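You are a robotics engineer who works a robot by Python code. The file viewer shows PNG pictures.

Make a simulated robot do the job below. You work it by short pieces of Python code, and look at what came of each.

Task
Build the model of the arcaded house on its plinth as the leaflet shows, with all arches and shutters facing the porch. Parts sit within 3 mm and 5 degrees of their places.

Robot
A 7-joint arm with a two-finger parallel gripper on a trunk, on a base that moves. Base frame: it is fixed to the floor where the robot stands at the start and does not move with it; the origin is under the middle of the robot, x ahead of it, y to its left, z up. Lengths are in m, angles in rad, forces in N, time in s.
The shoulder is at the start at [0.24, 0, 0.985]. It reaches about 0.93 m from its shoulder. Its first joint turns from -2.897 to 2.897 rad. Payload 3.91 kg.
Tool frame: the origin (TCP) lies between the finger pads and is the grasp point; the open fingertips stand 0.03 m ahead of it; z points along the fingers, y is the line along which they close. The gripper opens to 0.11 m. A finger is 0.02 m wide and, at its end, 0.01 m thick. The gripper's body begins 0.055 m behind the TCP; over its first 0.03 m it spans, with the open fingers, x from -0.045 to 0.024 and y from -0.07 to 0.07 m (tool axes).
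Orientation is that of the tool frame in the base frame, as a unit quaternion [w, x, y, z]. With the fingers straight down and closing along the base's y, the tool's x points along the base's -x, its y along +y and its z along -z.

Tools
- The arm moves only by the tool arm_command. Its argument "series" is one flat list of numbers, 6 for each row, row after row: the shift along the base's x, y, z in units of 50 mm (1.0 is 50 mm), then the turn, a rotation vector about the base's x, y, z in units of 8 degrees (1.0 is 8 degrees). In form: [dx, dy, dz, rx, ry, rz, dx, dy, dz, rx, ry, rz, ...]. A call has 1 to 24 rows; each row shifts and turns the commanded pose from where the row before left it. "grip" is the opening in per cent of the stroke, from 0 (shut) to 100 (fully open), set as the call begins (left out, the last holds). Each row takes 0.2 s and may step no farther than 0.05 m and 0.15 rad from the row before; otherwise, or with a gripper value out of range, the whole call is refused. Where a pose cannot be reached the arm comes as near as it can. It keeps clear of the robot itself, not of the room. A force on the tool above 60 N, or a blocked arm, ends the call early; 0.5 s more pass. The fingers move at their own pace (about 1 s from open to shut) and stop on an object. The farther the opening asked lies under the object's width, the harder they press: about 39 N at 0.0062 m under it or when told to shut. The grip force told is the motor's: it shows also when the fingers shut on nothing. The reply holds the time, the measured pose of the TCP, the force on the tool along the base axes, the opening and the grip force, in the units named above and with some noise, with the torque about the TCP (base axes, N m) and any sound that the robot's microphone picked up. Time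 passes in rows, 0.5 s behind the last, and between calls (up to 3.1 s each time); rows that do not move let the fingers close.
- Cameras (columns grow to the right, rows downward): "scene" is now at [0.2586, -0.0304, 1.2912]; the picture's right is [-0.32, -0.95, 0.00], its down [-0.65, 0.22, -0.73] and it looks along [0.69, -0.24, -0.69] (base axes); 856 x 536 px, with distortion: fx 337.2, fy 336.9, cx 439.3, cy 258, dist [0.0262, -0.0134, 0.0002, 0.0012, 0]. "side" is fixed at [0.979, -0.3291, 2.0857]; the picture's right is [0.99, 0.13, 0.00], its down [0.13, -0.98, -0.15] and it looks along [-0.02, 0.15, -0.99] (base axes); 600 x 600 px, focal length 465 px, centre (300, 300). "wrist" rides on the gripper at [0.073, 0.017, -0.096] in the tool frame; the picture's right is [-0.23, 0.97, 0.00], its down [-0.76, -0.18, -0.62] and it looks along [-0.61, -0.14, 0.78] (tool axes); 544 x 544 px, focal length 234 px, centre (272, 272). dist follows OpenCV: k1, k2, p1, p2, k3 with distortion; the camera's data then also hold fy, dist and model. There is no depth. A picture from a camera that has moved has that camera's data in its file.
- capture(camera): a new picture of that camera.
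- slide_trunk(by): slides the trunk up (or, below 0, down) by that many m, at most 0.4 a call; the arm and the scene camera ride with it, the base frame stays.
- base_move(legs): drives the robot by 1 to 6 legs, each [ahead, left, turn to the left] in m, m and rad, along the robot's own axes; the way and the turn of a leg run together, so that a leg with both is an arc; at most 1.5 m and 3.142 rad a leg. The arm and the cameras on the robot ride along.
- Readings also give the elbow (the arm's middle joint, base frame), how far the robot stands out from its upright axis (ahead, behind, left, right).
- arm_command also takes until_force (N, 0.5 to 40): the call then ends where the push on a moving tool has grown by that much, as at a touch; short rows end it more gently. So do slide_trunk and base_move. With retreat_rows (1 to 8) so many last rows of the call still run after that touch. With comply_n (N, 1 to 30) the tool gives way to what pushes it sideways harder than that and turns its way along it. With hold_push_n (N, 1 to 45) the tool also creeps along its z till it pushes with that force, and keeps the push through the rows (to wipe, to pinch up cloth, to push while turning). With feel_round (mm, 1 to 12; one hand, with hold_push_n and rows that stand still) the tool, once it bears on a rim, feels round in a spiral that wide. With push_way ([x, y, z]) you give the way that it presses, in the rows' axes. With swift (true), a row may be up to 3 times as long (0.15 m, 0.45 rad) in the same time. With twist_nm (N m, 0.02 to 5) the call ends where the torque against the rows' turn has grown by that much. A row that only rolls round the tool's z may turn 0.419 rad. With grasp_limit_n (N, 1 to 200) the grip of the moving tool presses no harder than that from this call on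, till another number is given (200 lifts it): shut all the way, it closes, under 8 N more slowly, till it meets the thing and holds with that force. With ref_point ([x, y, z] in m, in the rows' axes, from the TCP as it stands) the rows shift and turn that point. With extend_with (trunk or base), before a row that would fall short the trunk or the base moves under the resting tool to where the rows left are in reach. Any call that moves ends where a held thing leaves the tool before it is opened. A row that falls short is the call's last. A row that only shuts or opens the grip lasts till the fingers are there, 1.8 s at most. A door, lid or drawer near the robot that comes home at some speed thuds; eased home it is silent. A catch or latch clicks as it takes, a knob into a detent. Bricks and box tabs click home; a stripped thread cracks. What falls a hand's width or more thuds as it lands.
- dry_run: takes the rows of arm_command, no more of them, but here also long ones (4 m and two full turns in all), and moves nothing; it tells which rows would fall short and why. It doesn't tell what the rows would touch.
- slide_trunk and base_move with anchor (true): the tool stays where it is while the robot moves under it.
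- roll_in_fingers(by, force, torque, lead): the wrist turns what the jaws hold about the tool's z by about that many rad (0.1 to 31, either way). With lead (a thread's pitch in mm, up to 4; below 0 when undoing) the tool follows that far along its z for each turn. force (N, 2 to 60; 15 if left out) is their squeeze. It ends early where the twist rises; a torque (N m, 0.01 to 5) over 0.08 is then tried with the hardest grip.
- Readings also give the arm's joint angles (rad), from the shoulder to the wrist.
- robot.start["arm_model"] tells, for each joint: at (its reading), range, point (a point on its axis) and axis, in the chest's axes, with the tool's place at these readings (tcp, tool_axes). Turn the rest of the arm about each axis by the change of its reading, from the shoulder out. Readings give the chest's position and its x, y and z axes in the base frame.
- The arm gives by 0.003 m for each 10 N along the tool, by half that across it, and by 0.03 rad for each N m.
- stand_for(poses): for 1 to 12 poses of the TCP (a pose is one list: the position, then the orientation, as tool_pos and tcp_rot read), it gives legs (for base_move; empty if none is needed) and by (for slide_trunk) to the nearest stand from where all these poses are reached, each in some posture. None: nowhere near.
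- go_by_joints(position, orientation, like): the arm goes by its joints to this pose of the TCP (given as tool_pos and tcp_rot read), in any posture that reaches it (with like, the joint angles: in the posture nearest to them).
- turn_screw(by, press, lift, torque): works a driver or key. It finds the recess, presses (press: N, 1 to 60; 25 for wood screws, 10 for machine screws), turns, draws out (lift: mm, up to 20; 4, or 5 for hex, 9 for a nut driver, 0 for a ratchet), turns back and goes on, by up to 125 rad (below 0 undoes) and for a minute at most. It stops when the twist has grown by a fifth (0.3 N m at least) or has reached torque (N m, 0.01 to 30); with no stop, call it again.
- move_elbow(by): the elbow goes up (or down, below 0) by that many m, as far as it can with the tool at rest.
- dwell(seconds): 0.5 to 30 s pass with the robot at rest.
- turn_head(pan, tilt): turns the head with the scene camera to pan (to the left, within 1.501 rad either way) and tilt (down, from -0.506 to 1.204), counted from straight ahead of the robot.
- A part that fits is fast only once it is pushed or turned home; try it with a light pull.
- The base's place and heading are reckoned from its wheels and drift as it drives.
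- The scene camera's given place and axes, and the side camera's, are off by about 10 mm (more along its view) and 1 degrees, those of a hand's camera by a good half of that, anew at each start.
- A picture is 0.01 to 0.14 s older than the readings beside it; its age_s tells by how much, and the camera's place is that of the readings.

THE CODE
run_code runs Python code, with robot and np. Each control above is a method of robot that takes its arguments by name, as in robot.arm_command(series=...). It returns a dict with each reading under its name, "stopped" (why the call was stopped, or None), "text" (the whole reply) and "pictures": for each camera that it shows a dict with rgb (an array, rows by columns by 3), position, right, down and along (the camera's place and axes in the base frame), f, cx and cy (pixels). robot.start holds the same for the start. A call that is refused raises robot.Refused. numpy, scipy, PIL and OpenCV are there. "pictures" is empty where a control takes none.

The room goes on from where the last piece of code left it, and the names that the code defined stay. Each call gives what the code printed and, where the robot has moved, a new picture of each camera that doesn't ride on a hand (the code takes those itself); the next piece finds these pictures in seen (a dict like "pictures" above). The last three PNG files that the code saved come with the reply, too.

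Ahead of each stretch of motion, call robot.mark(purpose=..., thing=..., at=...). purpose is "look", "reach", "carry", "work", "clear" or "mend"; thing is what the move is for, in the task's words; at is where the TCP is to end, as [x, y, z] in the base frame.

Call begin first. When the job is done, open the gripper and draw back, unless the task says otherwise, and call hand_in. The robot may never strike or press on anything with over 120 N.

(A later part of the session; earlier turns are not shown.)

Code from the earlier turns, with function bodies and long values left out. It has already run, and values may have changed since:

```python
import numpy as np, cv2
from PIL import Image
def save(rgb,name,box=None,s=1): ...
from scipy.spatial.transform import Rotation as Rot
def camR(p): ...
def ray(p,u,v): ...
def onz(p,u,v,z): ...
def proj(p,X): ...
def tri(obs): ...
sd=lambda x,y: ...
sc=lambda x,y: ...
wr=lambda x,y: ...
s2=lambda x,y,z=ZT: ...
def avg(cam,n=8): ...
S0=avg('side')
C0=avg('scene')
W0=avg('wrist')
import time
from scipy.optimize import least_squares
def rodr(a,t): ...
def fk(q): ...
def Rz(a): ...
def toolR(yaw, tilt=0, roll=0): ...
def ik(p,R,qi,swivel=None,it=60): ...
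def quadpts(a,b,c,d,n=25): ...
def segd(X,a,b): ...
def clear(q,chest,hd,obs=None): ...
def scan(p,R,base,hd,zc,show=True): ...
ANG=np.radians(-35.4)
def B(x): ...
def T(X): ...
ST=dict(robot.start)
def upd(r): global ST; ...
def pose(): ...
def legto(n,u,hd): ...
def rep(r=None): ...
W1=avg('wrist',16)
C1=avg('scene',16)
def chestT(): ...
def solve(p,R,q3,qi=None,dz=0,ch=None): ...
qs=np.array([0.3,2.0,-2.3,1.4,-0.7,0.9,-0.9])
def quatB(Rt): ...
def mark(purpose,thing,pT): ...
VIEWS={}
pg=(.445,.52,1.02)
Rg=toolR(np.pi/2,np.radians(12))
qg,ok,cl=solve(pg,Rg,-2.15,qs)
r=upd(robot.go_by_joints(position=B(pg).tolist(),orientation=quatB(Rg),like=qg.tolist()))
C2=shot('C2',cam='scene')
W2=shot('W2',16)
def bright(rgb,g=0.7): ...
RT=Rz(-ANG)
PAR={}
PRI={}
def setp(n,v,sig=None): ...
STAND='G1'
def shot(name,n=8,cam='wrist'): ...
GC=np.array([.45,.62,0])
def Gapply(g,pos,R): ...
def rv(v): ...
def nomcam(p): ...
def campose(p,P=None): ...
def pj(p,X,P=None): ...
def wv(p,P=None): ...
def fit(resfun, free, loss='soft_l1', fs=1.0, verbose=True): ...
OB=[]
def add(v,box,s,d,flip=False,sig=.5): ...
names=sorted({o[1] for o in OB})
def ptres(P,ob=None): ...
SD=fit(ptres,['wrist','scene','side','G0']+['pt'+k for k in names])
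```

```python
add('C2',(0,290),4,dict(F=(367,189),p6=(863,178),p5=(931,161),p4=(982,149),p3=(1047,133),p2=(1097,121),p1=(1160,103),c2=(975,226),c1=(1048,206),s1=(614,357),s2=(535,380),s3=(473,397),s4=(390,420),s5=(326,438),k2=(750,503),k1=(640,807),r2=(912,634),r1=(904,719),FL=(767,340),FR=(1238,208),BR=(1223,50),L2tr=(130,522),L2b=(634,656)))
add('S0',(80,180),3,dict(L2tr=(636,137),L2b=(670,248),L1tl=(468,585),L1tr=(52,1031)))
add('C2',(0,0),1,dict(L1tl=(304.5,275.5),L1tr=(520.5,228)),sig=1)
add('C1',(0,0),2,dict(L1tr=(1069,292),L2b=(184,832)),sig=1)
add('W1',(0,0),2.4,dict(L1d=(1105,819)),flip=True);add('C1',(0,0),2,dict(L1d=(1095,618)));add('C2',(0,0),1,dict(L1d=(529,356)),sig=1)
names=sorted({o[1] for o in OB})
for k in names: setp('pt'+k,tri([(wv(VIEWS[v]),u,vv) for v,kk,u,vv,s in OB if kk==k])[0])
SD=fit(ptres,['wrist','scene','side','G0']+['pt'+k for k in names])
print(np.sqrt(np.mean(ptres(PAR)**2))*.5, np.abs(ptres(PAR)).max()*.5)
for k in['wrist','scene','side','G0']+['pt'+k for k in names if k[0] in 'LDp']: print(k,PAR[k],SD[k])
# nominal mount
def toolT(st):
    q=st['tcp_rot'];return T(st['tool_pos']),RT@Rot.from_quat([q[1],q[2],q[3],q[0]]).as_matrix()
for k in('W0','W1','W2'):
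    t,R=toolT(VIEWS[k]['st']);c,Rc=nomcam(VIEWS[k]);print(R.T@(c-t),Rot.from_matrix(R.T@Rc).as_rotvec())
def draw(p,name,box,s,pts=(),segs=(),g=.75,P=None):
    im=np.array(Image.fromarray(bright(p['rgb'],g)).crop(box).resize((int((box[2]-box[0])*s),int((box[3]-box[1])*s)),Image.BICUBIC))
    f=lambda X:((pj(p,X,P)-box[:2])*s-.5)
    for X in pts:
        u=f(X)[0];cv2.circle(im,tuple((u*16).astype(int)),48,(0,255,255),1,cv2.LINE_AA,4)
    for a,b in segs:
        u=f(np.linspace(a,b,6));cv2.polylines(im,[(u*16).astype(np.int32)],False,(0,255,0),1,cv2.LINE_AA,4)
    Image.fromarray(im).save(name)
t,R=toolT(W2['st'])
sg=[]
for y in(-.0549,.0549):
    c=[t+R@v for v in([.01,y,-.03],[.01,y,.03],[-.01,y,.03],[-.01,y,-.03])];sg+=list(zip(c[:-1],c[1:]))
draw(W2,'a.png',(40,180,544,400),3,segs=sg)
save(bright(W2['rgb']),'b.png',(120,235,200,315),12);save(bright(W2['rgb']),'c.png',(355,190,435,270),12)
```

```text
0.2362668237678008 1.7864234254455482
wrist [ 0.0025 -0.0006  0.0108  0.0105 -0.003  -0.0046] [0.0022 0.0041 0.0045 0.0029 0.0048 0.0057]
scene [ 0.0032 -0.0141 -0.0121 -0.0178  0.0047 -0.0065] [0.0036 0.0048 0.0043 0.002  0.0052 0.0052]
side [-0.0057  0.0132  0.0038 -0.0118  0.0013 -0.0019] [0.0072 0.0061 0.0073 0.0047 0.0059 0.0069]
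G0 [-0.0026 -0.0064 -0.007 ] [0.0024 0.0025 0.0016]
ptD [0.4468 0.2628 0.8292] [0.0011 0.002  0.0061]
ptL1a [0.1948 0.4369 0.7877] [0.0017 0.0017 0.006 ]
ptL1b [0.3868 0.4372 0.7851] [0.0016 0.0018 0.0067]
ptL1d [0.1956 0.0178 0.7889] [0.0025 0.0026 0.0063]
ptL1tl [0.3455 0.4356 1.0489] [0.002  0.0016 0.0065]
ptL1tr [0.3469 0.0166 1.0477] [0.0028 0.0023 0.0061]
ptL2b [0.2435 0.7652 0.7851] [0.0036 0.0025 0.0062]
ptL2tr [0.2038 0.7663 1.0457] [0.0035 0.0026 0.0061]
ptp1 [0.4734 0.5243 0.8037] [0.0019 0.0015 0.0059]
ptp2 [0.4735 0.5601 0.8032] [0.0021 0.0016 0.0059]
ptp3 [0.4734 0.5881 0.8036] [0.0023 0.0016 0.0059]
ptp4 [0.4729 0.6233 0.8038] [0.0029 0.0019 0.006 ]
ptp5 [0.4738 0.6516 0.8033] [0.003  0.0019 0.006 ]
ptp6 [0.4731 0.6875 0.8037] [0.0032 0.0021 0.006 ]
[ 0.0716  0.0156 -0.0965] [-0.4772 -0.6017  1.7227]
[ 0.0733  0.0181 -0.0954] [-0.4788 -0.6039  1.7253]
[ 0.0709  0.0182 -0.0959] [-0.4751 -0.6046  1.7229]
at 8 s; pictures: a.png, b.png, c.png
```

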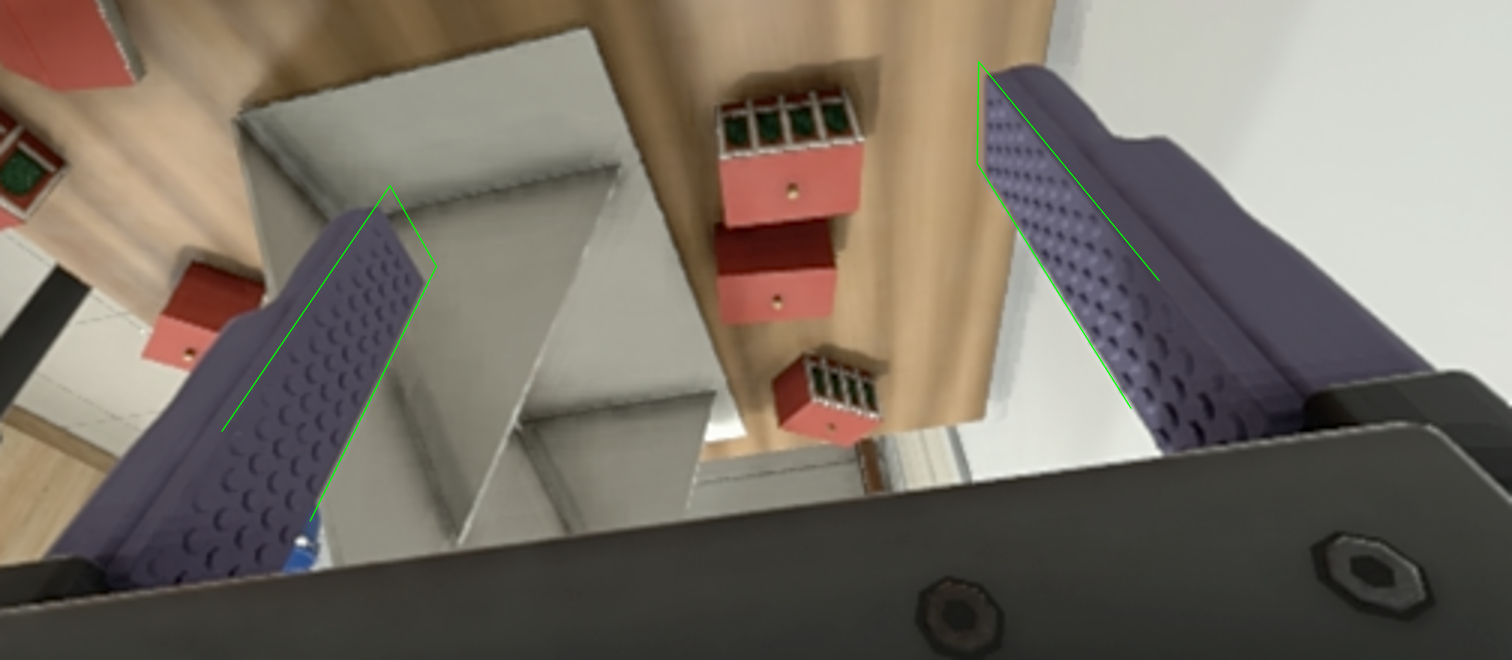

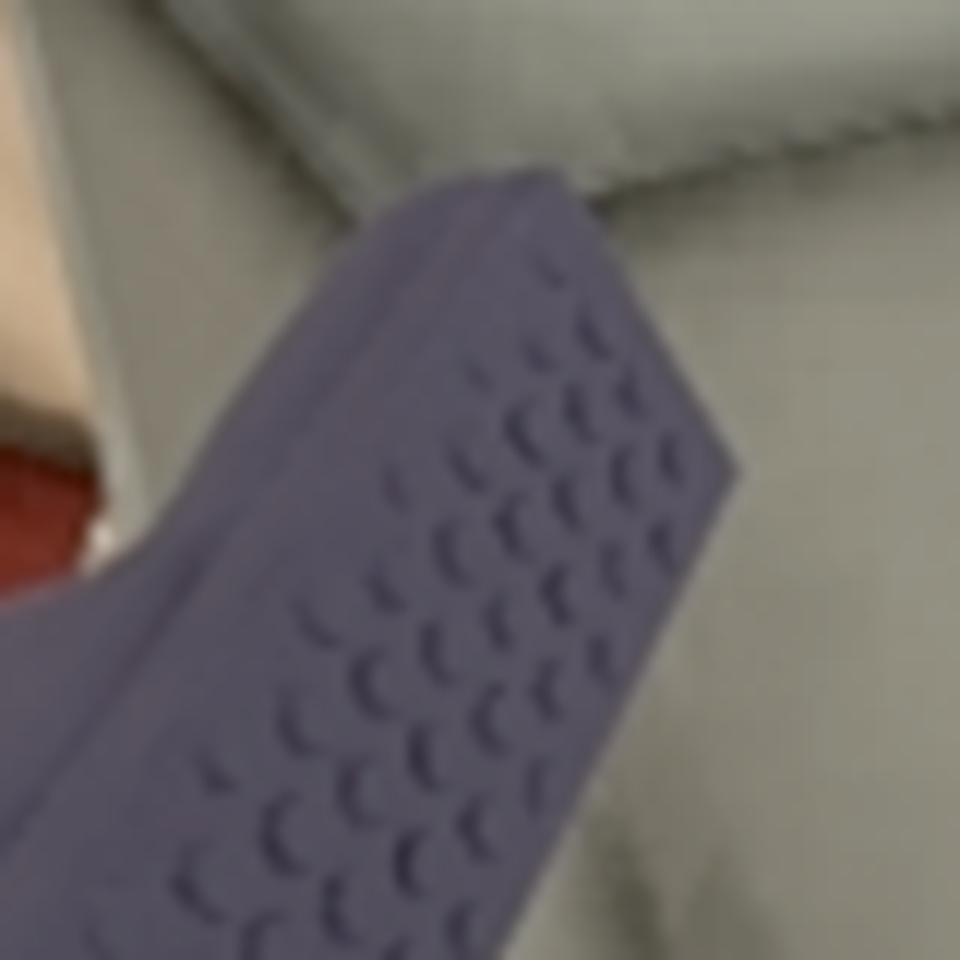

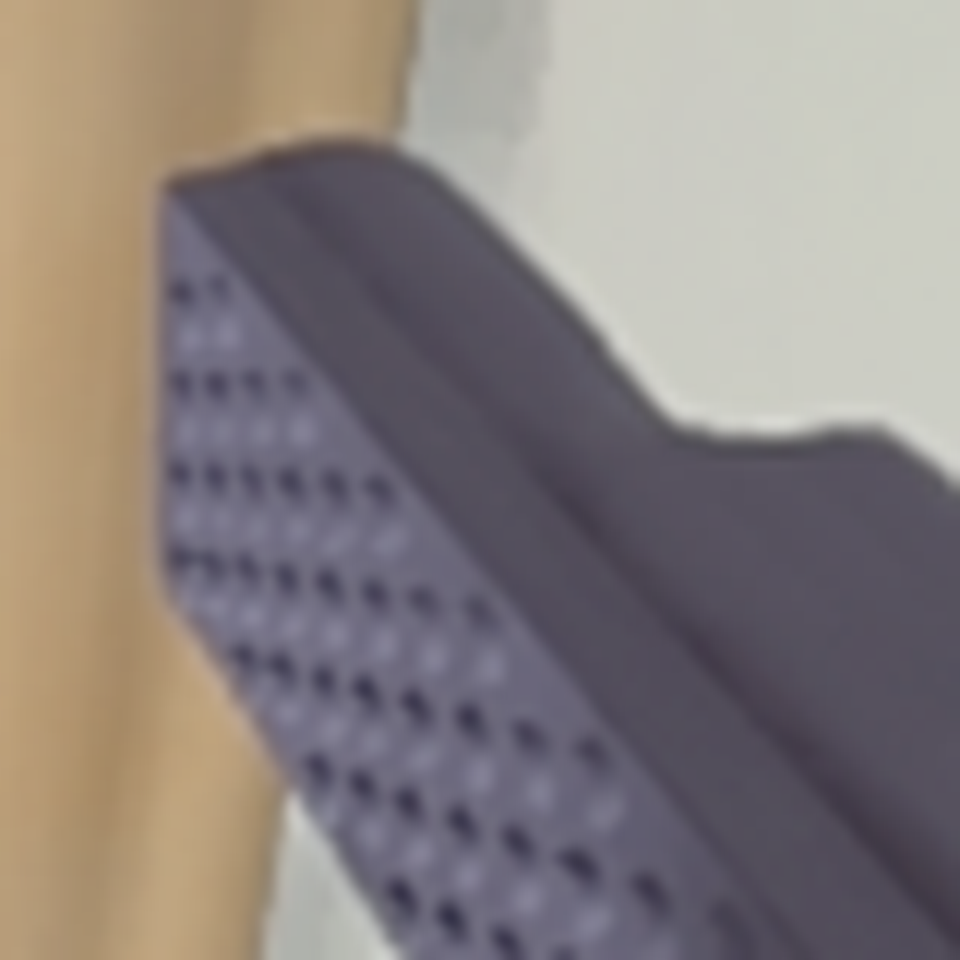

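```python
M0=(np.array([.073,.017,-.096]),rv([-.477,-.6034,1.7236]))
def mount(P): d=P['wrist'];return M0[0]+M0[1]@d[:3],M0[1]@rv(d[3:])
def toolw(p,P=None):
    P=P or PAR
    if '_t' not in p: p['_t']=toolT(p['st'])
    t,R=p['_t']
    if p.get('J') in P: j=P[p['J']];t,R=t+j[:3],rv(j[3:])@R
    return Gapply(P[p['G']],t,R)
def campose(p,P=None):
    P=P or PAR
    if p['cam']=='wrist':
        t,R=toolw(p,P);m,Rm=mount(P);return t+R@m,R@Rm
    pos,R=nomcam(p);d=P[p['cam']]
    pos,R=pos+R@d[:3],R@rv(d[3:])
    if p.get('J') in P: j=P[p['J']];pos,R=pos+R@j[:3],R@rv(j[3:])
    return Gapply(P[p['G']],pos,R)
def jit(name):
    p=VIEWS[name];p['J']='J'+name
    if p['cam']=='wrist': setp('J'+name,np.zeros(6),[.0004]*3+[.0015]*3)
    elif p['cam']=='scene': setp('J'+name,np.zeros(6),[.0015]*3+[.003]*3)
def shot(name,n=8,cam='wrist'):
    p=avg(cam,n);p['st']=dict(ST);p['cam']=cam;p['G']=STAND if cam!='side' else 'G1';VIEWS[name]=p;jit(name);return p
for k in VIEWS: jit(k)
def pjtool(X,P=None):
    P=P or PAR;m,Rm=mount(P);c=(np.atleast_2d(X)-m)@Rm;return 272+234.5*c[:,:2]/c[:,2:]
setp('fing',[.0095,.030,0.],[.001,.001,.0004])
FOB=[(1,-1,.1098,120+555/12,235+170/12),(-1,-1,.1098,120+743/12,235+470/12),(1,1,.1098,355+160/12,190+182/12),(-1,1,.1098,355+160/12,190+585/12)]
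def fres(P):
    f=P['fing'];return ((pjtool([[a*f[0],b*(w_/2+f[2]),f[1]] for a,b,w_,u,v in FOB],P)-np.array([o[3:] for o in FOB]))/.5).ravel()
SD=fit(lambda P:np.r_[ptres(P),fres(P)],['wrist','scene','side','G0','fing']+['J'+k for k in VIEWS if k[0]!='S']+['pt'+k for k in names])
print(np.sqrt(np.mean(ptres(PAR)**2))*.5, np.abs(ptres(PAR)).max()*.5,fres(PAR)*.5)
for k in['wrist','scene','side','G0','fing']+['J'+k for k in VIEWS if k[0]!='S']+['pt'+k for k in names]: print(k,PAR[k],SD[k])
print(mount(PAR))
```

```text
0.21615164892705033 1.7059364583894876 [ 0.0083 -0.5455 -0.0137  0.3     0.2244  0.3894 -0.3157 -0.1952]
wrist [ 0.0047 -0.003   0.0159  0.0092 -0.0059 -0.0003] [0.0004 0.0008 0.0012 0.0035 0.0022 0.0025]
scene [ 0.0001 -0.0078 -0.0074 -0.0138  0.0082 -0.0037] [0.0022 0.0024 0.0026 0.0039 0.0034 0.0035]
side [-0.0058  0.0126  0.012  -0.0147  0.0023  0.0023] [0.0073 0.0062 0.0043 0.0049 0.0057 0.0029]
G0 [ 0.0001 -0.0065 -0.0057] [0.0018 0.0018 0.0026]
fing [0.0095 0.0299 0.0001] [0.0002 0.001  0.0004]
JW0 [-0.     -0.     -0.     -0.0001 -0.0003 -0.0002] [0.0004 0.0004 0.0004 0.0015 0.0014 0.0014]
JW1 [-0.      0.     -0.      0.0002  0.0004  0.0003] [0.0004 0.0004 0.0004 0.0014 0.0014 0.0013]
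JC0 [ 0.0001  0.      0.0002 -0.0004  0.     -0.0005] [0.0013 0.0013 0.0013 0.0022 0.0023 0.0025]
JC1 [ 0.0002 -0.0001 -0.0001  0.0007 -0.0001  0.0003] [0.0012 0.0012 0.0011 0.0022 0.002  0.0021]
JW2 [ 0.     -0.      0.0001 -0.0001  0.0001  0.0002] [0.0004 0.0004 0.0004 0.0015 0.0014 0.0013]
JC2 [-0.0003 -0.0001 -0.0002 -0.0007  0.0003  0.0001] [0.0012 0.0013 0.0012 0.0021 0.002  0.0021]
ptA [0.0651 0.4566 0.826 ] [0.0015 0.001  0.0017]
ptB [0.0848 0.3151 0.826 ] [0.0013 0.0009 0.0019]
ptBR [0.5083 0.4865 0.7963] [0.0009 0.001  0.0029]
ptC [0.4679 0.3509 0.8266] [0.0009 0.0018 0.0029]
ptD [0.4468 0.2627 0.8255] [0.001  0.002  0.0029]
ptE [0.4646 0.0923 0.8246] [0.0014 0.0027 0.0035]
ptF [0.5303 0.9247 0.8287] [0.0022 0.0027 0.0036]
ptFL [0.39   0.7255 0.7913] [0.0015 0.0017 0.003 ]
ptFR [0.3877 0.486  0.7953] [0.0009 0.0009 0.0025]
ptL1a [0.1967 0.4371 0.7831] [0.0012 0.0008 0.0025]
ptL1b [0.388  0.4367 0.781 ] [0.0011 0.0017 0.0038]
ptL1d [0.1957 0.0194 0.7853] [0.0017 0.0033 0.0037]
ptL1tl [0.3462 0.4359 1.0439] [0.0017 0.0015 0.0032]
ptL1tr [0.3457 0.0178 1.0431] [0.0021 0.0022 0.0028]
ptL2b [0.2466 0.7643 0.7804] [0.0016 0.002  0.0032]
ptL2tr [0.2063 0.7662 1.0399] [0.0017 0.0021 0.0025]
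ptc1 [0.4217 0.586  0.799 ] [0.0009 0.0009 0.0024]
ptc2 [0.4218 0.624  0.7993] [0.0015 0.0013 0.0028]
ptk1 [0.1607 0.7228 0.8268] [0.0016 0.0018 0.0025]
ptk2 [0.2776 0.7006 0.8266] [0.0013 0.0016 0.0025]
ptp1 [0.4746 0.5232 0.7999] [0.0008 0.0008 0.0025]
ptp2 [0.4748 0.5589 0.7995] [0.0008 0.0009 0.0026]
ptp3 [0.4749 0.5868 0.8   ] [0.0008 0.001  0.0028]
ptp4 [0.4745 0.6219 0.8001] [0.0016 0.0013 0.003 ]
ptp5 [0.4755 0.6501 0.7996] [0.0016 0.0014 0.003 ]
ptp6 [0.475  0.6859 0.7998] [0.0017 0.0015 0.0031]
ptr1 [0.1734 0.6403 0.7924] [0.0013 0.0014 0.0023]
ptr2 [0.2092 0.6401 0.793 ] [0.0013 0.0014 0.0024]
pts1 [0.4044 0.7988 0.7928] [0.0017 0.002  0.0031]
pts2 [0.4043 0.8351 0.7919] [0.0018 0.0022 0.0033]
pts3 [0.4046 0.863  0.7914] [0.0018 0.0024 0.0033]
pts4 [0.4032 0.8985 0.792 ] [0.0019 0.0025 0.0034]
pts5 [0.4031 0.9266 0.7923] [0.0019 0.0027 0.0035]
(array([ 0.0646,  0.0198, -0.0817]), array([[-0.2309, -0.7674, -0.5981],
       [ 0.973 , -0.1784, -0.1468],
       [ 0.0059, -0.6158,  0.7879]]))
at 8 s; pictures: none, as the robot has not moved
```

```python
from scipy.ndimage import map_coordinates, gaussian_filter1d
setp('zt',[.780],[.01])
setp('d_wing',[.044,.064,.042],.005);setp('d_mid',[.044,.05,.042],.008)
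setp('d_plinth',[.12,.24,.015],.01);setp('d_slab',[.05,.2,.008],.01)
setp('pegs',[.018,.0635,.027,.026,.019,.003],.003) # half spacing, pitch, row x, column x, column half spacing, blob height
def boxsegs(d,z0=0,x0=0,y0=0):
    a,b,h=d[0]/2,d[1]/2,d[2];c={}
    F,Bk,Rr,Ll=x0-a,x0+a,y0-b,y0+b
    for nm,z in(('t',z0+h),('b',z0)):
        c[nm+'F']=((F,Rr,z),(F,Ll,z));c[nm+'B']=((Bk,Rr,z),(Bk,Ll,z));c[nm+'R']=((F,Rr,z),(Bk,Rr,z));c[nm+'L']=((F,Ll,z),(Bk,Ll,z))
    for nm,x,y in(('vFR',F,Rr),('vFL',F,Ll),('vBR',Bk,Rr),('vBL',Bk,Ll)): c[nm]=((x,y,z0),(x,y,z0+h))
    return c
def shape(kind,P):
    g=P['pegs'];d=P['d_'+kind];segs=boxsegs(d);pts={};boxes=[(np.array([0,0,d[2]/2]),d[:3]/2)]
    row=[-g[1]-g[0],-g[1]+g[0],-g[0],g[0],g[1]-g[0],g[1]+g[0]]
    if kind in('wing','mid','uwing','umid'):
        for k in('tF','bF','vFR','vFL'): del segs[k]
        pts['peg']=(0,0,d[2]+g[5])
    if kind=='plinth':
        for i,y in enumerate(row): pts['p%d'%(i+1)]=(g[2],y,d[2]+g[5])
        pts['c1']=(-g[3],-g[4],d[2]+g[5]);pts['c2']=(-g[3],g[4],d[2]+g[5])
    if kind=='slab':
        for i,y in enumerate(row): pts['s%d'%(i+1)]=(0,y,d[2]+g[5])
    return segs,pts,boxes
INST={} # name -> dict(kind, mode)
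def inst(name,kind,v,mode='table',on=None,sig=None):
    INST[name]=dict(kind=kind,mode=mode,on=on);setp('o'+name,v,sig)
    if sig is None: PRI.pop('o'+name,None)
GR=toolR(np.pi/2).T # part frame in tool frame at nominal grasp
def ipose(name,p,P=None):
    P=P or PAR;I=INST[name];v=P['o'+name]
    if I['mode']=='table': return np.array([v[0],v[1],P['zt'][0]]),Rz(v[2])
    if I['mode']=='on':
        t,R=ipose(I['on'],p,P);return t+R@v[:3],R@rv(v[3:6])
    if I['mode']=='held':
        t,R=toolw(p,P);Rg=I.get('GR',GR);return t+R@Rg@v[:3],R@Rg@rv(v[3:6])
def blocked(o,X,boxes):
    # boxes: (centre,R,half); True where the way from o to X is cut
    out=np.zeros(len(X),bool)
    for c,R,h in boxes:
        oo=R.T@(o-c);dd=(X-o)@R;dd=np.where(np.abs(dd)<1e-12,1e-12,dd)
        t1=(-h-oo)/dd;t2=(h-oo)/dd;tn=np.minimum(t1,t2).max(1);tf=np.maximum(t1,t2).min(1)
        out|=(tn<tf)&(tn<1)&(tf>0)
    return out
def fixedboxes(p):
    bs=[]
    for u0 in(.2265,.975):
        n0=.1965 if u0<.5 else .056
        bs.append((np.array([n0+.075,u0,.912]),rodr([0,1,0],np.radians(30)),np.array([.006,.215,.155])))
    if p['cam']=='wrist':
        t,R=toolw(p);w_=p['st']['gripper_width']/2
        for s in(-1,1):
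            bs.append((t+R@[0,s*(w_+.005),-.012],R,np.array([.0108,.0062,.0435])))
            bs.append((t+R@[0,s*(w_+.009),-.028],R,np.array([.012,.0095,.035])))
        bs.append((t+R@[-.01,0,-.075],R,np.array([.034,.08,.0245])))
    return bs
EOB={} # (view,inst) -> data
def measure(v,name,others=(),r=3,step=3,only=None,skip=(),mask=None,sig=.6,ming=3):
    p=VIEWS[v];img=p['rgb'].astype(float);t,R=ipose(name,p);segs,pts,boxes=shape(INST[name]['kind'],PAR);o=campose(p)[0]
    own=[(t+R@c,R,h-.00015) for c,h in boxes];bs=fixedboxes(p)
    for k in others:
        if k==name: continue
        t2,R2=ipose(k,p);bs+=[(t2+R2@c,R2,h+[.0006,.0006,-.0002]) for c,h in shape(INST[k]['kind'],PAR)[2]]
    out=[]
    for k,(a,b) in segs.items():
        if (only and k not in only) or k in skip: continue
        a,b=t+R@a,t+R@b
        if min((np.array([a,b])-o)@campose(p)[1][:,2])<.02: continue
        L=np.linalg.norm(np.diff(pj(p,np.array([a,b])),axis=0));n=int(min(L/step,30))
        if L<7: continue
        ss=np.linspace(2.5/L+.03,.97-2.5/L,max(n,2));X=a+ss[:,None]*(b-a);U=pj(p,X);Tn=pj(p,X+1e-3*(b-a))-U;Tn/=np.linalg.norm(Tn,axis=1)[:,None]
        ok=~blocked(o,X,own+bs)
        for dlt in(-1,1):
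            side=np.cross(b-a,X-o);side/=np.linalg.norm(side,axis=1)[:,None]
            ok&=~blocked(o,X+dlt*side*(np.linalg.norm(X-o,axis=1)[:,None]*2.5/p['f']),fixedboxes(p))
        for s,u,tn,k_ in zip(ss,U,Tn,ok):
            if not k_ or u.min()<r+3 or u[0]>img.shape[1]-r-3 or u[1]>img.shape[0]-r-3: continue
            if mask is not None and not mask(u): continue
            nn=np.array([-tn[1],tn[0]]);d=np.arange(-r-2,r+2.01,.25)
            G=u[None,None]+d[:,None,None]*nn+np.array([-1.5,-.5,.5,1.5])[None,:,None]*tn-.5
            pr=np.stack([map_coordinates(img[...,c],[G[...,1],G[...,0]],order=1,mode='nearest').mean(1) for c in range(3)],1)
            g=np.linalg.norm(gaussian_filter1d(pr,2.2,axis=0,order=1,mode='nearest'),axis=1)*4
            gw=g*np.exp(-.5*(d/(r*1.2))**2);pk=[i for i in range(1,len(d)-1) if g[i]>=g[i-1] and g[i]>g[i+1] and abs(d[i])<=r]
            if not pk: continue
            i=max(pk,key=lambda i:gw[i])
            if g[i]<ming: continue
            dd=d[i]+.25*.5*(g[i-1]-g[i+1])/(g[i-1]-2*g[i]+g[i+1])
            out.append((k,s,u+dd*nn,nn,sig*(1+8/g[i])*(1.5 if k[0]=='b' else 1)))
    EOB[(v,name)]=dict(k=[x[0] for x in out],s=np.array([x[1] for x in out]),u=np.array([x[2] for x in out]),n=np.array([x[3] for x in out]),w=np.array([1/x[4] for x in out]))
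    return len(out)
POB={} # (view,inst) -> {point:(u,v,sig)}
def eres(P,keys):
    r=[np.zeros(0)];sh={}
    for v,name in keys:
        p=VIEWS[v];kind=INST[name]['kind']
        if kind not in sh: sh[kind]=shape(kind,P)
        segs,pts,_=sh[kind];t,R=ipose(name,p,P);e=EOB.get((v,name));q=POB.get((v,name));X=[];ne=0
        if e and len(e['k']):
            ab=np.array([segs[k] for k in e['k']]);X.append(ab[:,0]+e['s'][:,None]*(ab[:,1]-ab[:,0]));ne=len(ab)
        if q: X.append(np.array([pts[k] for k in q]))
        if not X: continue
        U=pj(p,t+np.vstack(X)@R.T,P)
        if ne: r.append(((U[:ne]-e['u'])*e['n']).sum(1)*e['w'])
        if q: a=np.array(list(q.values()));r.append(((U[ne:]-a[:,:2])/a[:,2:]).ravel())
    return np.concatenate(r)
def show(v,names,fn,box=None,s=None,g=.75,mg=25,dots=True):
    p=VIEWS[v];H,Wd=p['rgb'].shape[:2];sg=[];pp=[];o=campose(p)[0]
    for name in names:
        t,R=ipose(name,p);segs,pts,bx=shape(INST[name]['kind'],PAR);own=[(t+R@c,R,h-.00015) for c,h in bx]
        sg+=[(t+R@a,t+R@b) for a,b in segs.values() if not blocked(o,np.array([t+R@(np.array(a)+b)/2]),own)[0]];pp+=[t+R@x for x in pts.values()]
    if box is None:
        U=pj(p,np.array(sg).reshape(-1,3));box=(int(max(0,U[:,0].min()-mg)),int(max(0,U[:,1].min()-mg)),int(min(Wd,U[:,0].max()+mg)),int(min(H,U[:,1].max()+mg)))
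    s=s or max(1,int(1200/max(box[2]-box[0],box[3]-box[1])))
    draw(p,fn,box,s,pp,sg,g)
    if dots:
        im=np.array(Image.open(fn))
        for name in names:
            for u in EOB.get((v,name),{}).get('u',[]): cv2.circle(im,tuple((((u-box[:2])*s-.5)*16).astype(int)),24,(0,0,255),-1,cv2.LINE_AA,4)
        Image.fromarray(im).save(fn)
    print(fn,'box',box,'s',s)
inst('P','plinth',[.448,.605,0]);inst('S','slab',[.404,.881,0.01])
inst('D','wing',[.4468,.2627,np.radians(-98-180)+2*np.pi]);inst('F','wing',[.5303,.9247,np.radians(12+180)]);inst('B','mid',[.0848,.3151,np.radians(-47+180)])
setp('d_uwing',[.044,.064,.042],.005);setp('d_umid',[.044,.05,.042],.008)
inst('C','uwing',[.4679,.3509,np.radians(82+180)]);inst('E','uwing',[.4646,.0923,np.radians(43+180)]);inst('A','umid',[.0651,.4566,np.radians(-6+180)])
show('S0',list(INST),'a.png',(120,230,450,540),4);show('W2',list(INST),'b.png',(0,0,400,340),3)
```

```text
a.png box (120, 230, 450, 540) s 4
b.png box (0, 0, 400, 340) s 3
at 8 s; pictures: a.png, b.png
```

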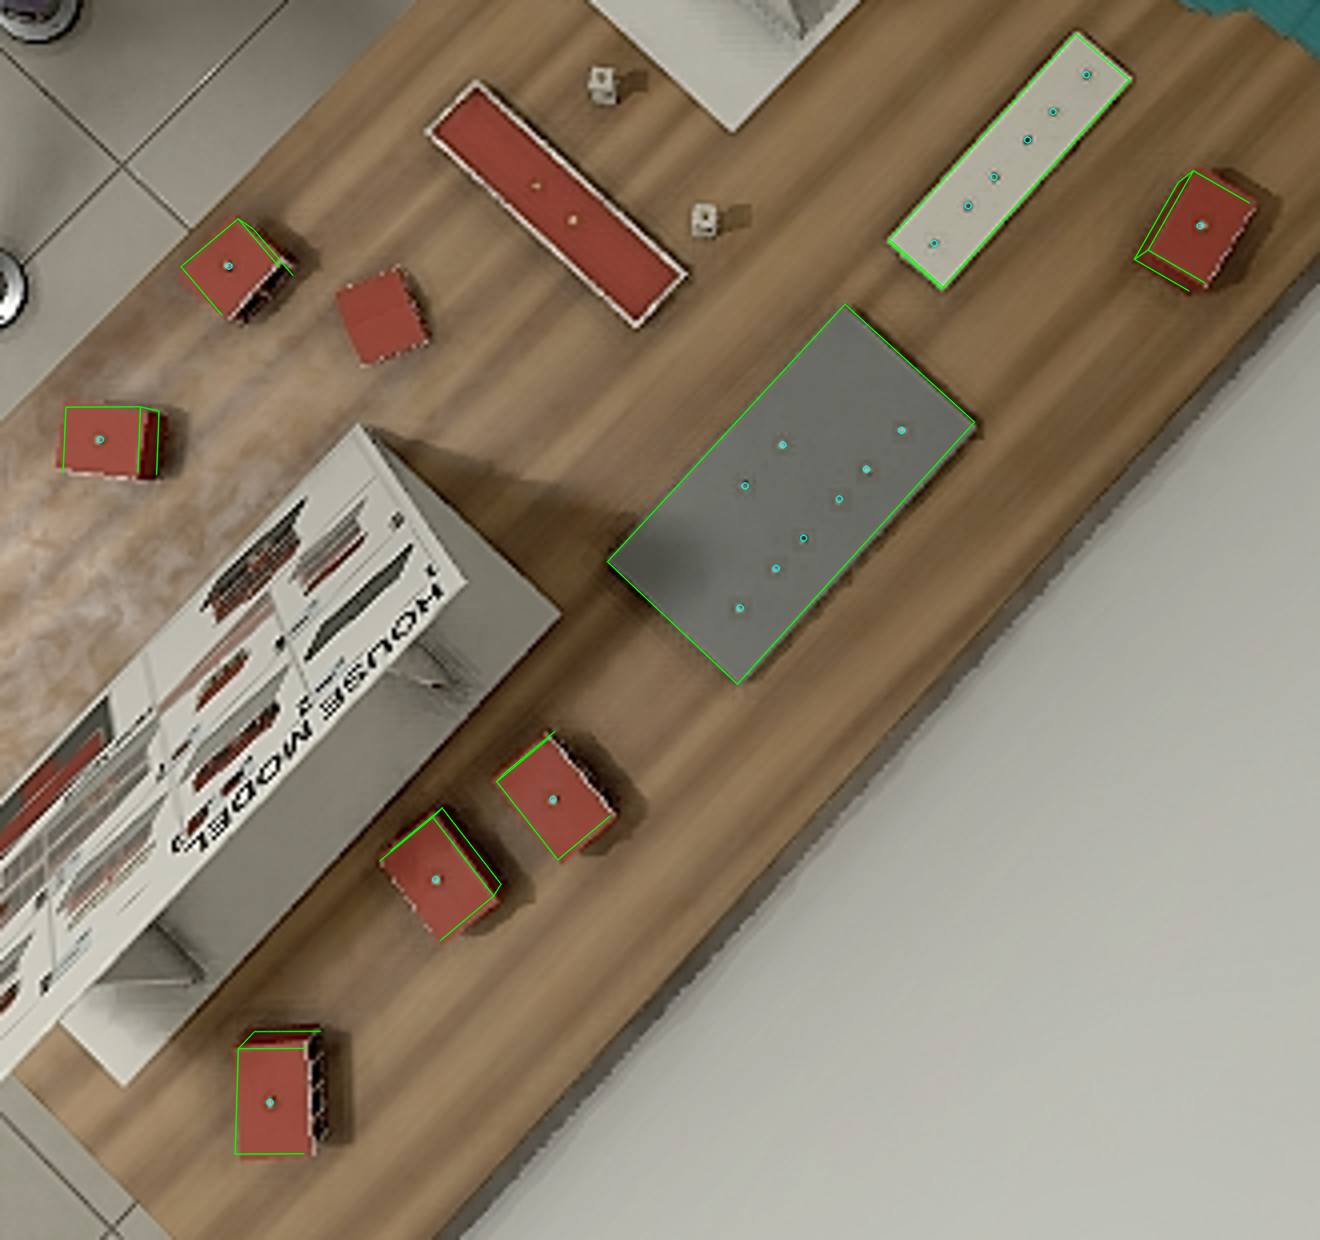

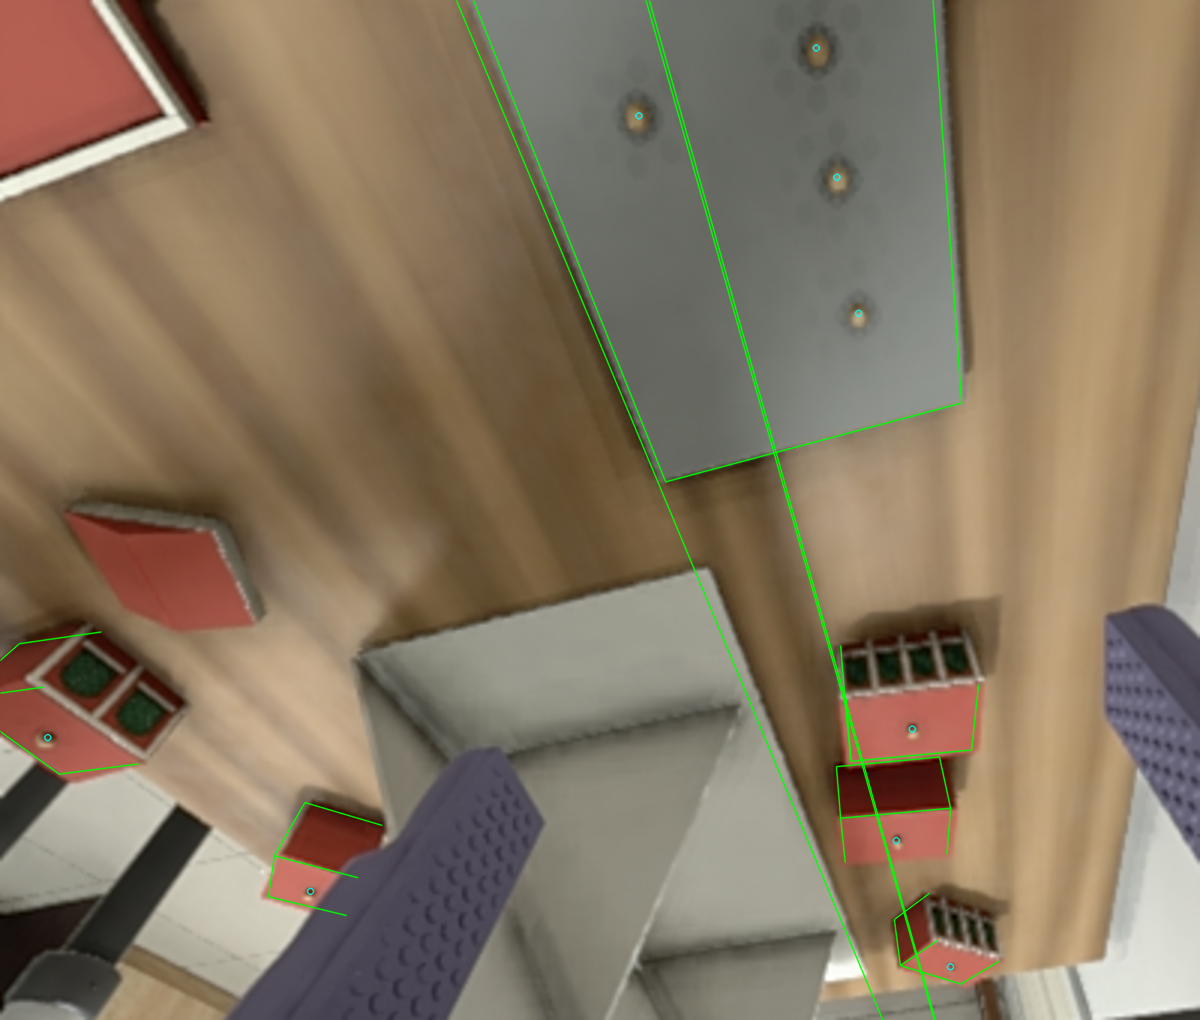

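```python
OB_all=list(OB);OB=[]
for v,k,u,vv,s in OB_all:
    if k in 'ABCDEF' and len(k)==1: POB.setdefault((v,k),{})['peg']=(u,vv,s)
    elif k[0] in 'pc': POB.setdefault((v,'P'),{})[k]=(u,vv,s)
    elif k[0]=='s': POB.setdefault((v,'S'),{})[k]=(u,vv,s)
    elif k in('FL','FR','BR'): pass
    else: OB.append((v,k,u,vv,s))
names=sorted({o[1] for o in OB})
VIS={'S0':'PSABCDEF','W0':'AB','W1':'ABP','W2':'PABCDE','C0':'AB','C1':'PSABF','C2':'PSF'}
PAR['d_wing'][1]=.069;PAR['d_uwing'][1]=.069;PAR['d_mid'][1]=.056;PAR['d_umid'][1]=.056
for k in('d_wing','d_uwing','d_mid','d_umid'): PRI[k]=(PAR[k].copy(),np.ones(3)*.01)
GLOB=['wrist','scene','side','G0','fing','zt','pegs','d_wing','d_uwing','d_mid','d_umid','d_plinth','d_slab']
for it,r in enumerate((2.5,1.5)):
    for v,ks in VIS.items():
        for k in ks: measure(v,k,list(INST),r=r,step=4,mask=(lambda u:u[0]<320) if (v=='C2' or v=='C1' and k=='P') else None)
    keys=sorted(set(EOB)|set(POB))
    t0=time.time()
    SD=fit(lambda P:np.r_[ptres(P),fres(P),eres(P,keys)],GLOB+['J'+k for k in VIEWS if k[0]!='S']+['pt'+k for k in names]+['o'+k for k in INST],loss='cauchy')
    print(time.time()-t0,np.median(np.abs(eres(PAR,keys))))
for k in GLOB+['o'+k for k in INST]: print(k,PAR[k],SD[k])
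show('W2','PABCDE','a.png',(0,0,400,340),3);show('C1','PSABF','b.png',(0,250,450,510),3)
```

```text
46.419756174087524 0.1801345885675462
37.11314296722412 0.1341168056382834
wrist [ 0.0047 -0.0026  0.0159  0.0123 -0.0067  0.0009] [0.0003 0.0007 0.0012 0.0018 0.0018 0.0021]
scene [-0.001  -0.0113 -0.0084 -0.0202  0.0108 -0.0028] [0.0016 0.0017 0.0022 0.0025 0.0027 0.0026]
side [-0.0028  0.0139  0.0122 -0.0134  0.0004  0.005 ] [0.0054 0.006  0.0035 0.0047 0.0042 0.0025]
G0 [ 0.0003 -0.0052 -0.0052] [0.0014 0.0016 0.0022]
fing [0.0096 0.0298 0.0001] [0.0002 0.001  0.0004]
zt [0.7779] [0.0015]
pegs [0.0179 0.0638 0.027  0.0267 0.0188 0.0033] [0.0002 0.0003 0.0003 0.0004 0.0003 0.0003]
d_wing [0.0463 0.0701 0.045 ] [0.0015 0.0005 0.0005]
d_uwing [0.0466 0.07   0.0451] [0.0017 0.0006 0.001 ]
d_mid [0.0464 0.0562 0.0443] [0.0007 0.0003 0.0006]
d_umid [0.0461 0.0562 0.0446] [0.0009 0.0003 0.0006]
d_plinth [0.1246 0.2389 0.0156] [0.0005 0.0008 0.0004]
d_slab [0.0522 0.204  0.0092] [0.0003 0.0009 0.0004]
oP [ 0.4485  0.605  -0.0073] [0.0007 0.0009 0.0031]
oS [0.4047 0.8818 0.0088] [0.0013 0.0017 0.0035]
oD [0.447  0.2642 1.4026] [0.0007 0.0012 0.0182]
oF [0.5316 0.9254 3.3182] [0.0017 0.0019 0.0186]
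oB [0.0842 0.3156 2.2019] [0.0009 0.0007 0.006 ]
oC [0.4675 0.3512 4.6016] [0.0006 0.0012 0.0169]
oE [0.4645 0.0943 3.9679] [0.0011 0.0016 0.0319]
oA [0.0646 0.4575 3.1805] [0.001  0.0008 0.0075]
a.png box (0, 0, 400, 340) s 3
b.png box (0, 250, 450, 510) s 3
at 8 s; pictures: a.png, b.png
```

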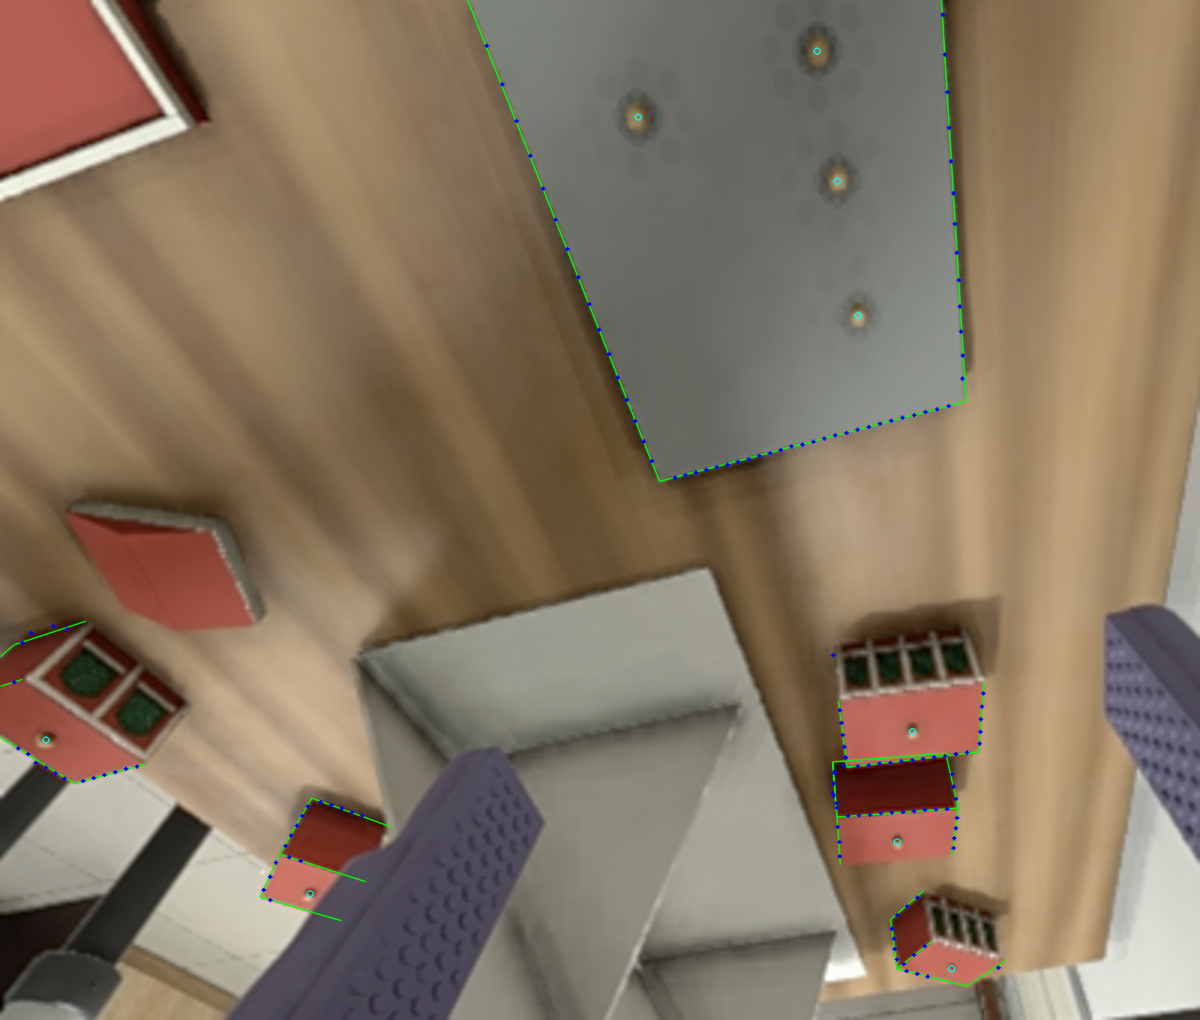

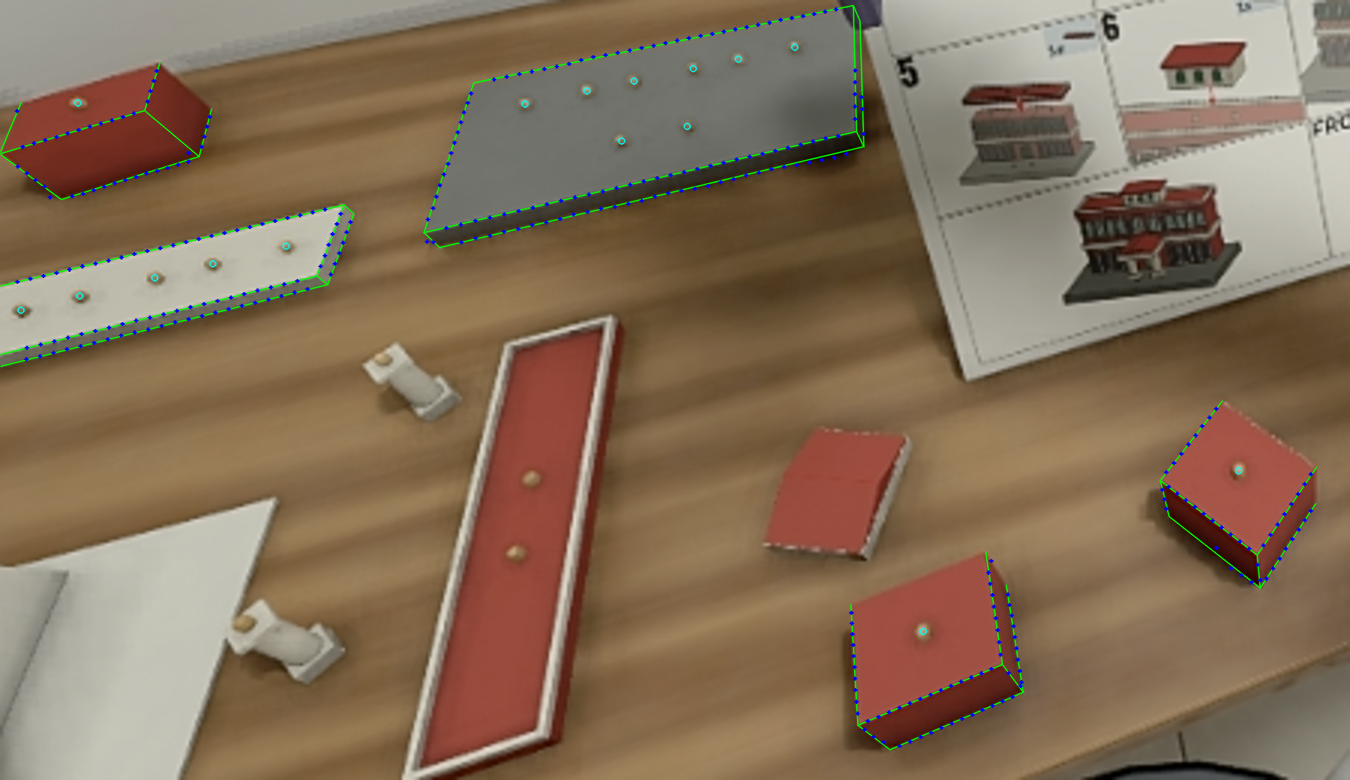

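```python
zt=PAR['zt'][0];w2=wv(W2)
f1=onz(w2,591/2.4,566/2.4,zt+.003);f2=onz(w2,667/2.4,746/2.4,zt+.003);print('strut feet',f1,f2)
o,d=ray(w2,462/2.4,865/2.4);ap=o+d*(f1[1]-o[1])/d[1];print('apex',ap)
print('table back edge',onz(w2,1012/2.4,0,zt),onz(w2,884/2.4,766/2.4,zt))
for k in names: print(k,PAR['pt'+k])
def tripts(a,b,c,n=14):
    return np.array([np.array(a)+(np.array(b)-a)*i/n+(np.array(c)-a)*j/n for i in range(n+1) for j in range(n+1-i)])
def leafpts(n0,u0,u1):
    q=quadpts((n0,u0,zt),(n0,u1,zt),(n0+.152,u1,1.043),(n0+.152,u0,1.043),30)
    top=np.linspace((n0+.154,u0,1.043),(n0+.154,u1,1.043),85)
    return np.vstack([q,top]+[tripts((n0,u,zt),(n0+.19,u,zt),(n0+.105,u,.96)) for u in(u0+.084,u1-.084)])
OBS=np.vstack([leafpts(.196,.018,.438),leafpts(.055,.766,1.186)])
def boxd(X,c,R,h):
    return np.linalg.norm(np.maximum(np.abs((X-c)@R)-h,0),axis=1).min()
def clear(q,chest,hd,obs=None,full=False):
    obs=OBS if obs is None else obs
    t,R,pts,axs=fk(q);Rc=Rz(hd);f=lambda x:Rc@x+chest
    sh,el,wr_=f(pts[1]),f(pts[3]),f(pts[5]);t=f(t);R=Rc@R;fa=-Rc@axs[4]
    c={'up':segd(obs,sh,el)-.06,'el':segd(obs,el,wr_+.23*fa)-.065,'fore':segd(obs,wr_+.25*fa,wr_)-.047,'wrist':segd(obs,wr_,wr_+.085*fa)-.057,
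       'neck':segd(obs,wr_,t-.11*R[:,2])-.042,'body':boxd(obs,t+R@[-.01,0,-.087],R,np.array([.04,.07,.032])),'cam':boxd(obs,t+R@[.07,.017,-.112],R,np.array([.032,.025,.035])),
       'fing':boxd(obs,t+R@[0,0,-.012],R,np.array([.012,.065,.043]))}
    c['wall']=.605-max((t+R@[.102,.017,-.11])[0],wr_[0]+.057,(t+R@[.03,.07,-.07])[0],(t+R@[.03,-.07,-.07])[0],(t+R@[-.045,.07,-.07])[0],(t+R@[-.045,-.07,-.07])[0])
    if full: return {k:round(float(v),3) for k,v in c.items()}
    k=min(c,key=c.get);return round(float(c[k]),3),k,el.round(3)
def grasp(name,tilt=0,depth=.022,flip=False):
    t,R=ipose(name,None);yaw=np.arctan2(R[1,0],R[0,0]);Rt=toolR(yaw+np.pi/2+(np.pi if flip else 0),np.radians(tilt));h=PAR['d_'+INST[name]['kind']][2]
    return t+[0,0,h-depth]-.03*Rt[:,2],Rt
c,hd=chestT()
for dn in(0,.06):
  for tilt in(0,-10,-15,-20,-25):
    p,R=grasp('D',tilt)
    for q3 in(-2.0,-2.25,-2.45):
        q,ok,cl=solve(p,R,q3,np.array([.6,2,-2.3,1.4,-.8,.9,-2.5]),ch=(c+[dn,0,0],hd));print(dn,tilt,q3,ok,q.round(2),cl)
```

```text
strut feet [0.375  0.3528 0.7809] [0.3745 0.0998 0.7809]
apex [0.3157 0.3528 0.9832]
table back edge [0.6053 0.5653 0.7779] [ 0.6023 -0.0219  0.7779]
L1a [0.1963 0.4375 0.7819]
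L1b [0.3876 0.437  0.7798]
L1d [0.1951 0.0171 0.7822]
L1tl [0.3464 0.4369 1.0446]
L1tr [0.3449 0.0186 1.0431]
L2b [0.2466 0.7655 0.7792]
L2tr [0.2075 0.767  1.0403]
k1 [0.1607 0.7241 0.8262]
k2 [0.2779 0.7015 0.8256]
r1 [0.1733 0.6414 0.7913]
r2 [0.2091 0.641  0.7918]
0 0 -2.0 True [ 0.83  1.65 -2.    1.39 -1.41  1.17 -2.47] (-0.018, 'wrist', array([0.139, 0.133, 1.173]))
0 0 -2.25 True [ 0.73  1.81 -2.25  1.39 -1.14  0.98 -2.53] (-0.005, 'wrist', array([0.156, 0.162, 1.224]))
0 0 -2.45 True [ 0.62  1.91 -2.45  1.39 -0.92  0.86 -2.62] (0.003, 'wrist', array([0.168, 0.192, 1.255]))
0 -10 -2.0 True [ 0.73  1.61 -2.    1.17 -1.27  1.34 -2.61] (-0.003, 'fore', array([0.162, 0.161, 1.158]))
0 -10 -2.25 True [ 0.64  1.74 -2.25  1.17 -1.    1.2  -2.68] (0.016, 'fore', array([0.175, 0.184, 1.2  ]))
0 -10 -2.45 True [ 0.56  1.83 -2.45  1.17 -0.79  1.1  -2.76] (0.024, 'wrist', array([0.185, 0.208, 1.225]))
0 -15 -2.0 True [ 0.67  1.58 -2.    1.04 -1.21  1.44 -2.68] (-0.003, 'fore', array([0.174, 0.179, 1.148]))
0 -15 -2.25 True [ 0.6   1.7  -2.25  1.04 -0.96  1.32 -2.75] (0.016, 'fore', array([0.185, 0.198, 1.184]))
0 -15 -2.45 True [ 0.52  1.77 -2.45  1.04 -0.75  1.24 -2.82] (0.028, 'fore', array([0.194, 0.219, 1.206]))
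0 -20 -2.0 True [ 0.6   1.54 -2.    0.89 -1.17  1.54 -2.75] (-0.005, 'fore', array([0.187, 0.2  , 1.136]))
0 -20 -2.25 True [ 0.54  1.64 -2.25  0.89 -0.92  1.44 -2.81] (0.013, 'fore', array([0.196, 0.216, 1.165]))
0 -20 -2.45 True [ 0.47  1.71 -2.45  0.89 -0.72  1.38 -2.88] (0.022, 'wall', array([0.203, 0.233, 1.183]))
0 -25 -2.0 True [ 0.51  1.5  -2.    0.7  -1.15  1.66 -2.84] (-0.016, 'el', array([0.2  , 0.229, 1.12 ]))
0 -25 -2.25 True [ 0.47  1.58 -2.25  0.7  -0.9   1.58 -2.89] (-0.001, 'el', array([0.206, 0.24 , 1.141]))
0 -25 -2.45 True [ 0.41  1.63 -2.45  0.7  -0.7   1.53 -2.94] (0.003, 'wall', array([0.212, 0.252, 1.155]))
0.06 0 -2.0 True [ 0.97  1.68 -2.    1.65 -1.49  1.14 -2.34] (-0.012, 'wrist', array([0.162, 0.099, 1.185]))
0.06 0 -2.25 True [ 0.84  1.88 -2.25  1.65 -1.23  0.9  -2.4 ] (0.004, 'wrist', array([0.185, 0.135, 1.25 ]))
0.06 0 -2.45 True [ 0.72  2.   -2.45  1.65 -1.01  0.75 -2.5 ] (0.013, 'wrist', array([0.202, 0.172, 1.286]))
0.06 -10 -2.0 True [ 0.89  1.65 -2.    1.47 -1.32  1.29 -2.48] (0.006, 'fore', array([0.185, 0.119, 1.174]))
0.06 -10 -2.25 True [ 0.77  1.83 -2.25  1.47 -1.06  1.1  -2.56] (0.028, 'wrist', array([0.204, 0.149, 1.23 ]))
0.06 -10 -2.45 True [ 0.66  1.93 -2.45  1.47 -0.84  0.97 -2.66] (0.035, 'wrist', array([0.219, 0.181, 1.262]))
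0.06 -15 -2.0 True [ 0.84  1.63 -2.    1.37 -1.26  1.38 -2.54] (0.008, 'fore', array([0.196, 0.13 , 1.166]))
0.06 -15 -2.25 True [ 0.74  1.79 -2.25  1.37 -1.    1.2  -2.62] (0.034, 'fore', array([0.214, 0.158, 1.217]))
0.06 -15 -2.45 True [ 0.64  1.89 -2.45  1.37 -0.79  1.09 -2.72] (0.041, 'wall', array([0.227, 0.187, 1.247]))
0.06 -20 -2.0 True [ 0.79  1.6  -2.    1.26 -1.21  1.47 -2.59] (0.004, 'el', array([0.208, 0.143, 1.156]))
0.06 -20 -2.25 True [ 0.7   1.75 -2.25  1.26 -0.95  1.31 -2.68] (0.022, 'wall', array([0.224, 0.168, 1.202]))
0.06 -20 -2.45 True [ 0.6   1.84 -2.45  1.26 -0.75  1.21 -2.77] (0.022, 'wall', array([0.236, 0.194, 1.23 ]))
0.06 -25 -2.0 True [ 0.74  1.57 -2.    1.15 -1.17  1.56 -2.65] (-0.006, 'el', array([0.22 , 0.159, 1.145]))
0.06 -25 -2.25 True [ 0.66  1.7  -2.25  1.15 -0.92  1.43 -2.73] (0.003, 'wall', array([0.234, 0.18 , 1.186]))
0.06 -25 -2.45 True [ 0.57  1.79 -2.45  1.15 -0.72  1.34 -2.81] (0.003, 'wall', array([0.245, 0.203, 1.211]))
at 8 s; pictures: none, as the robot has not moved
```

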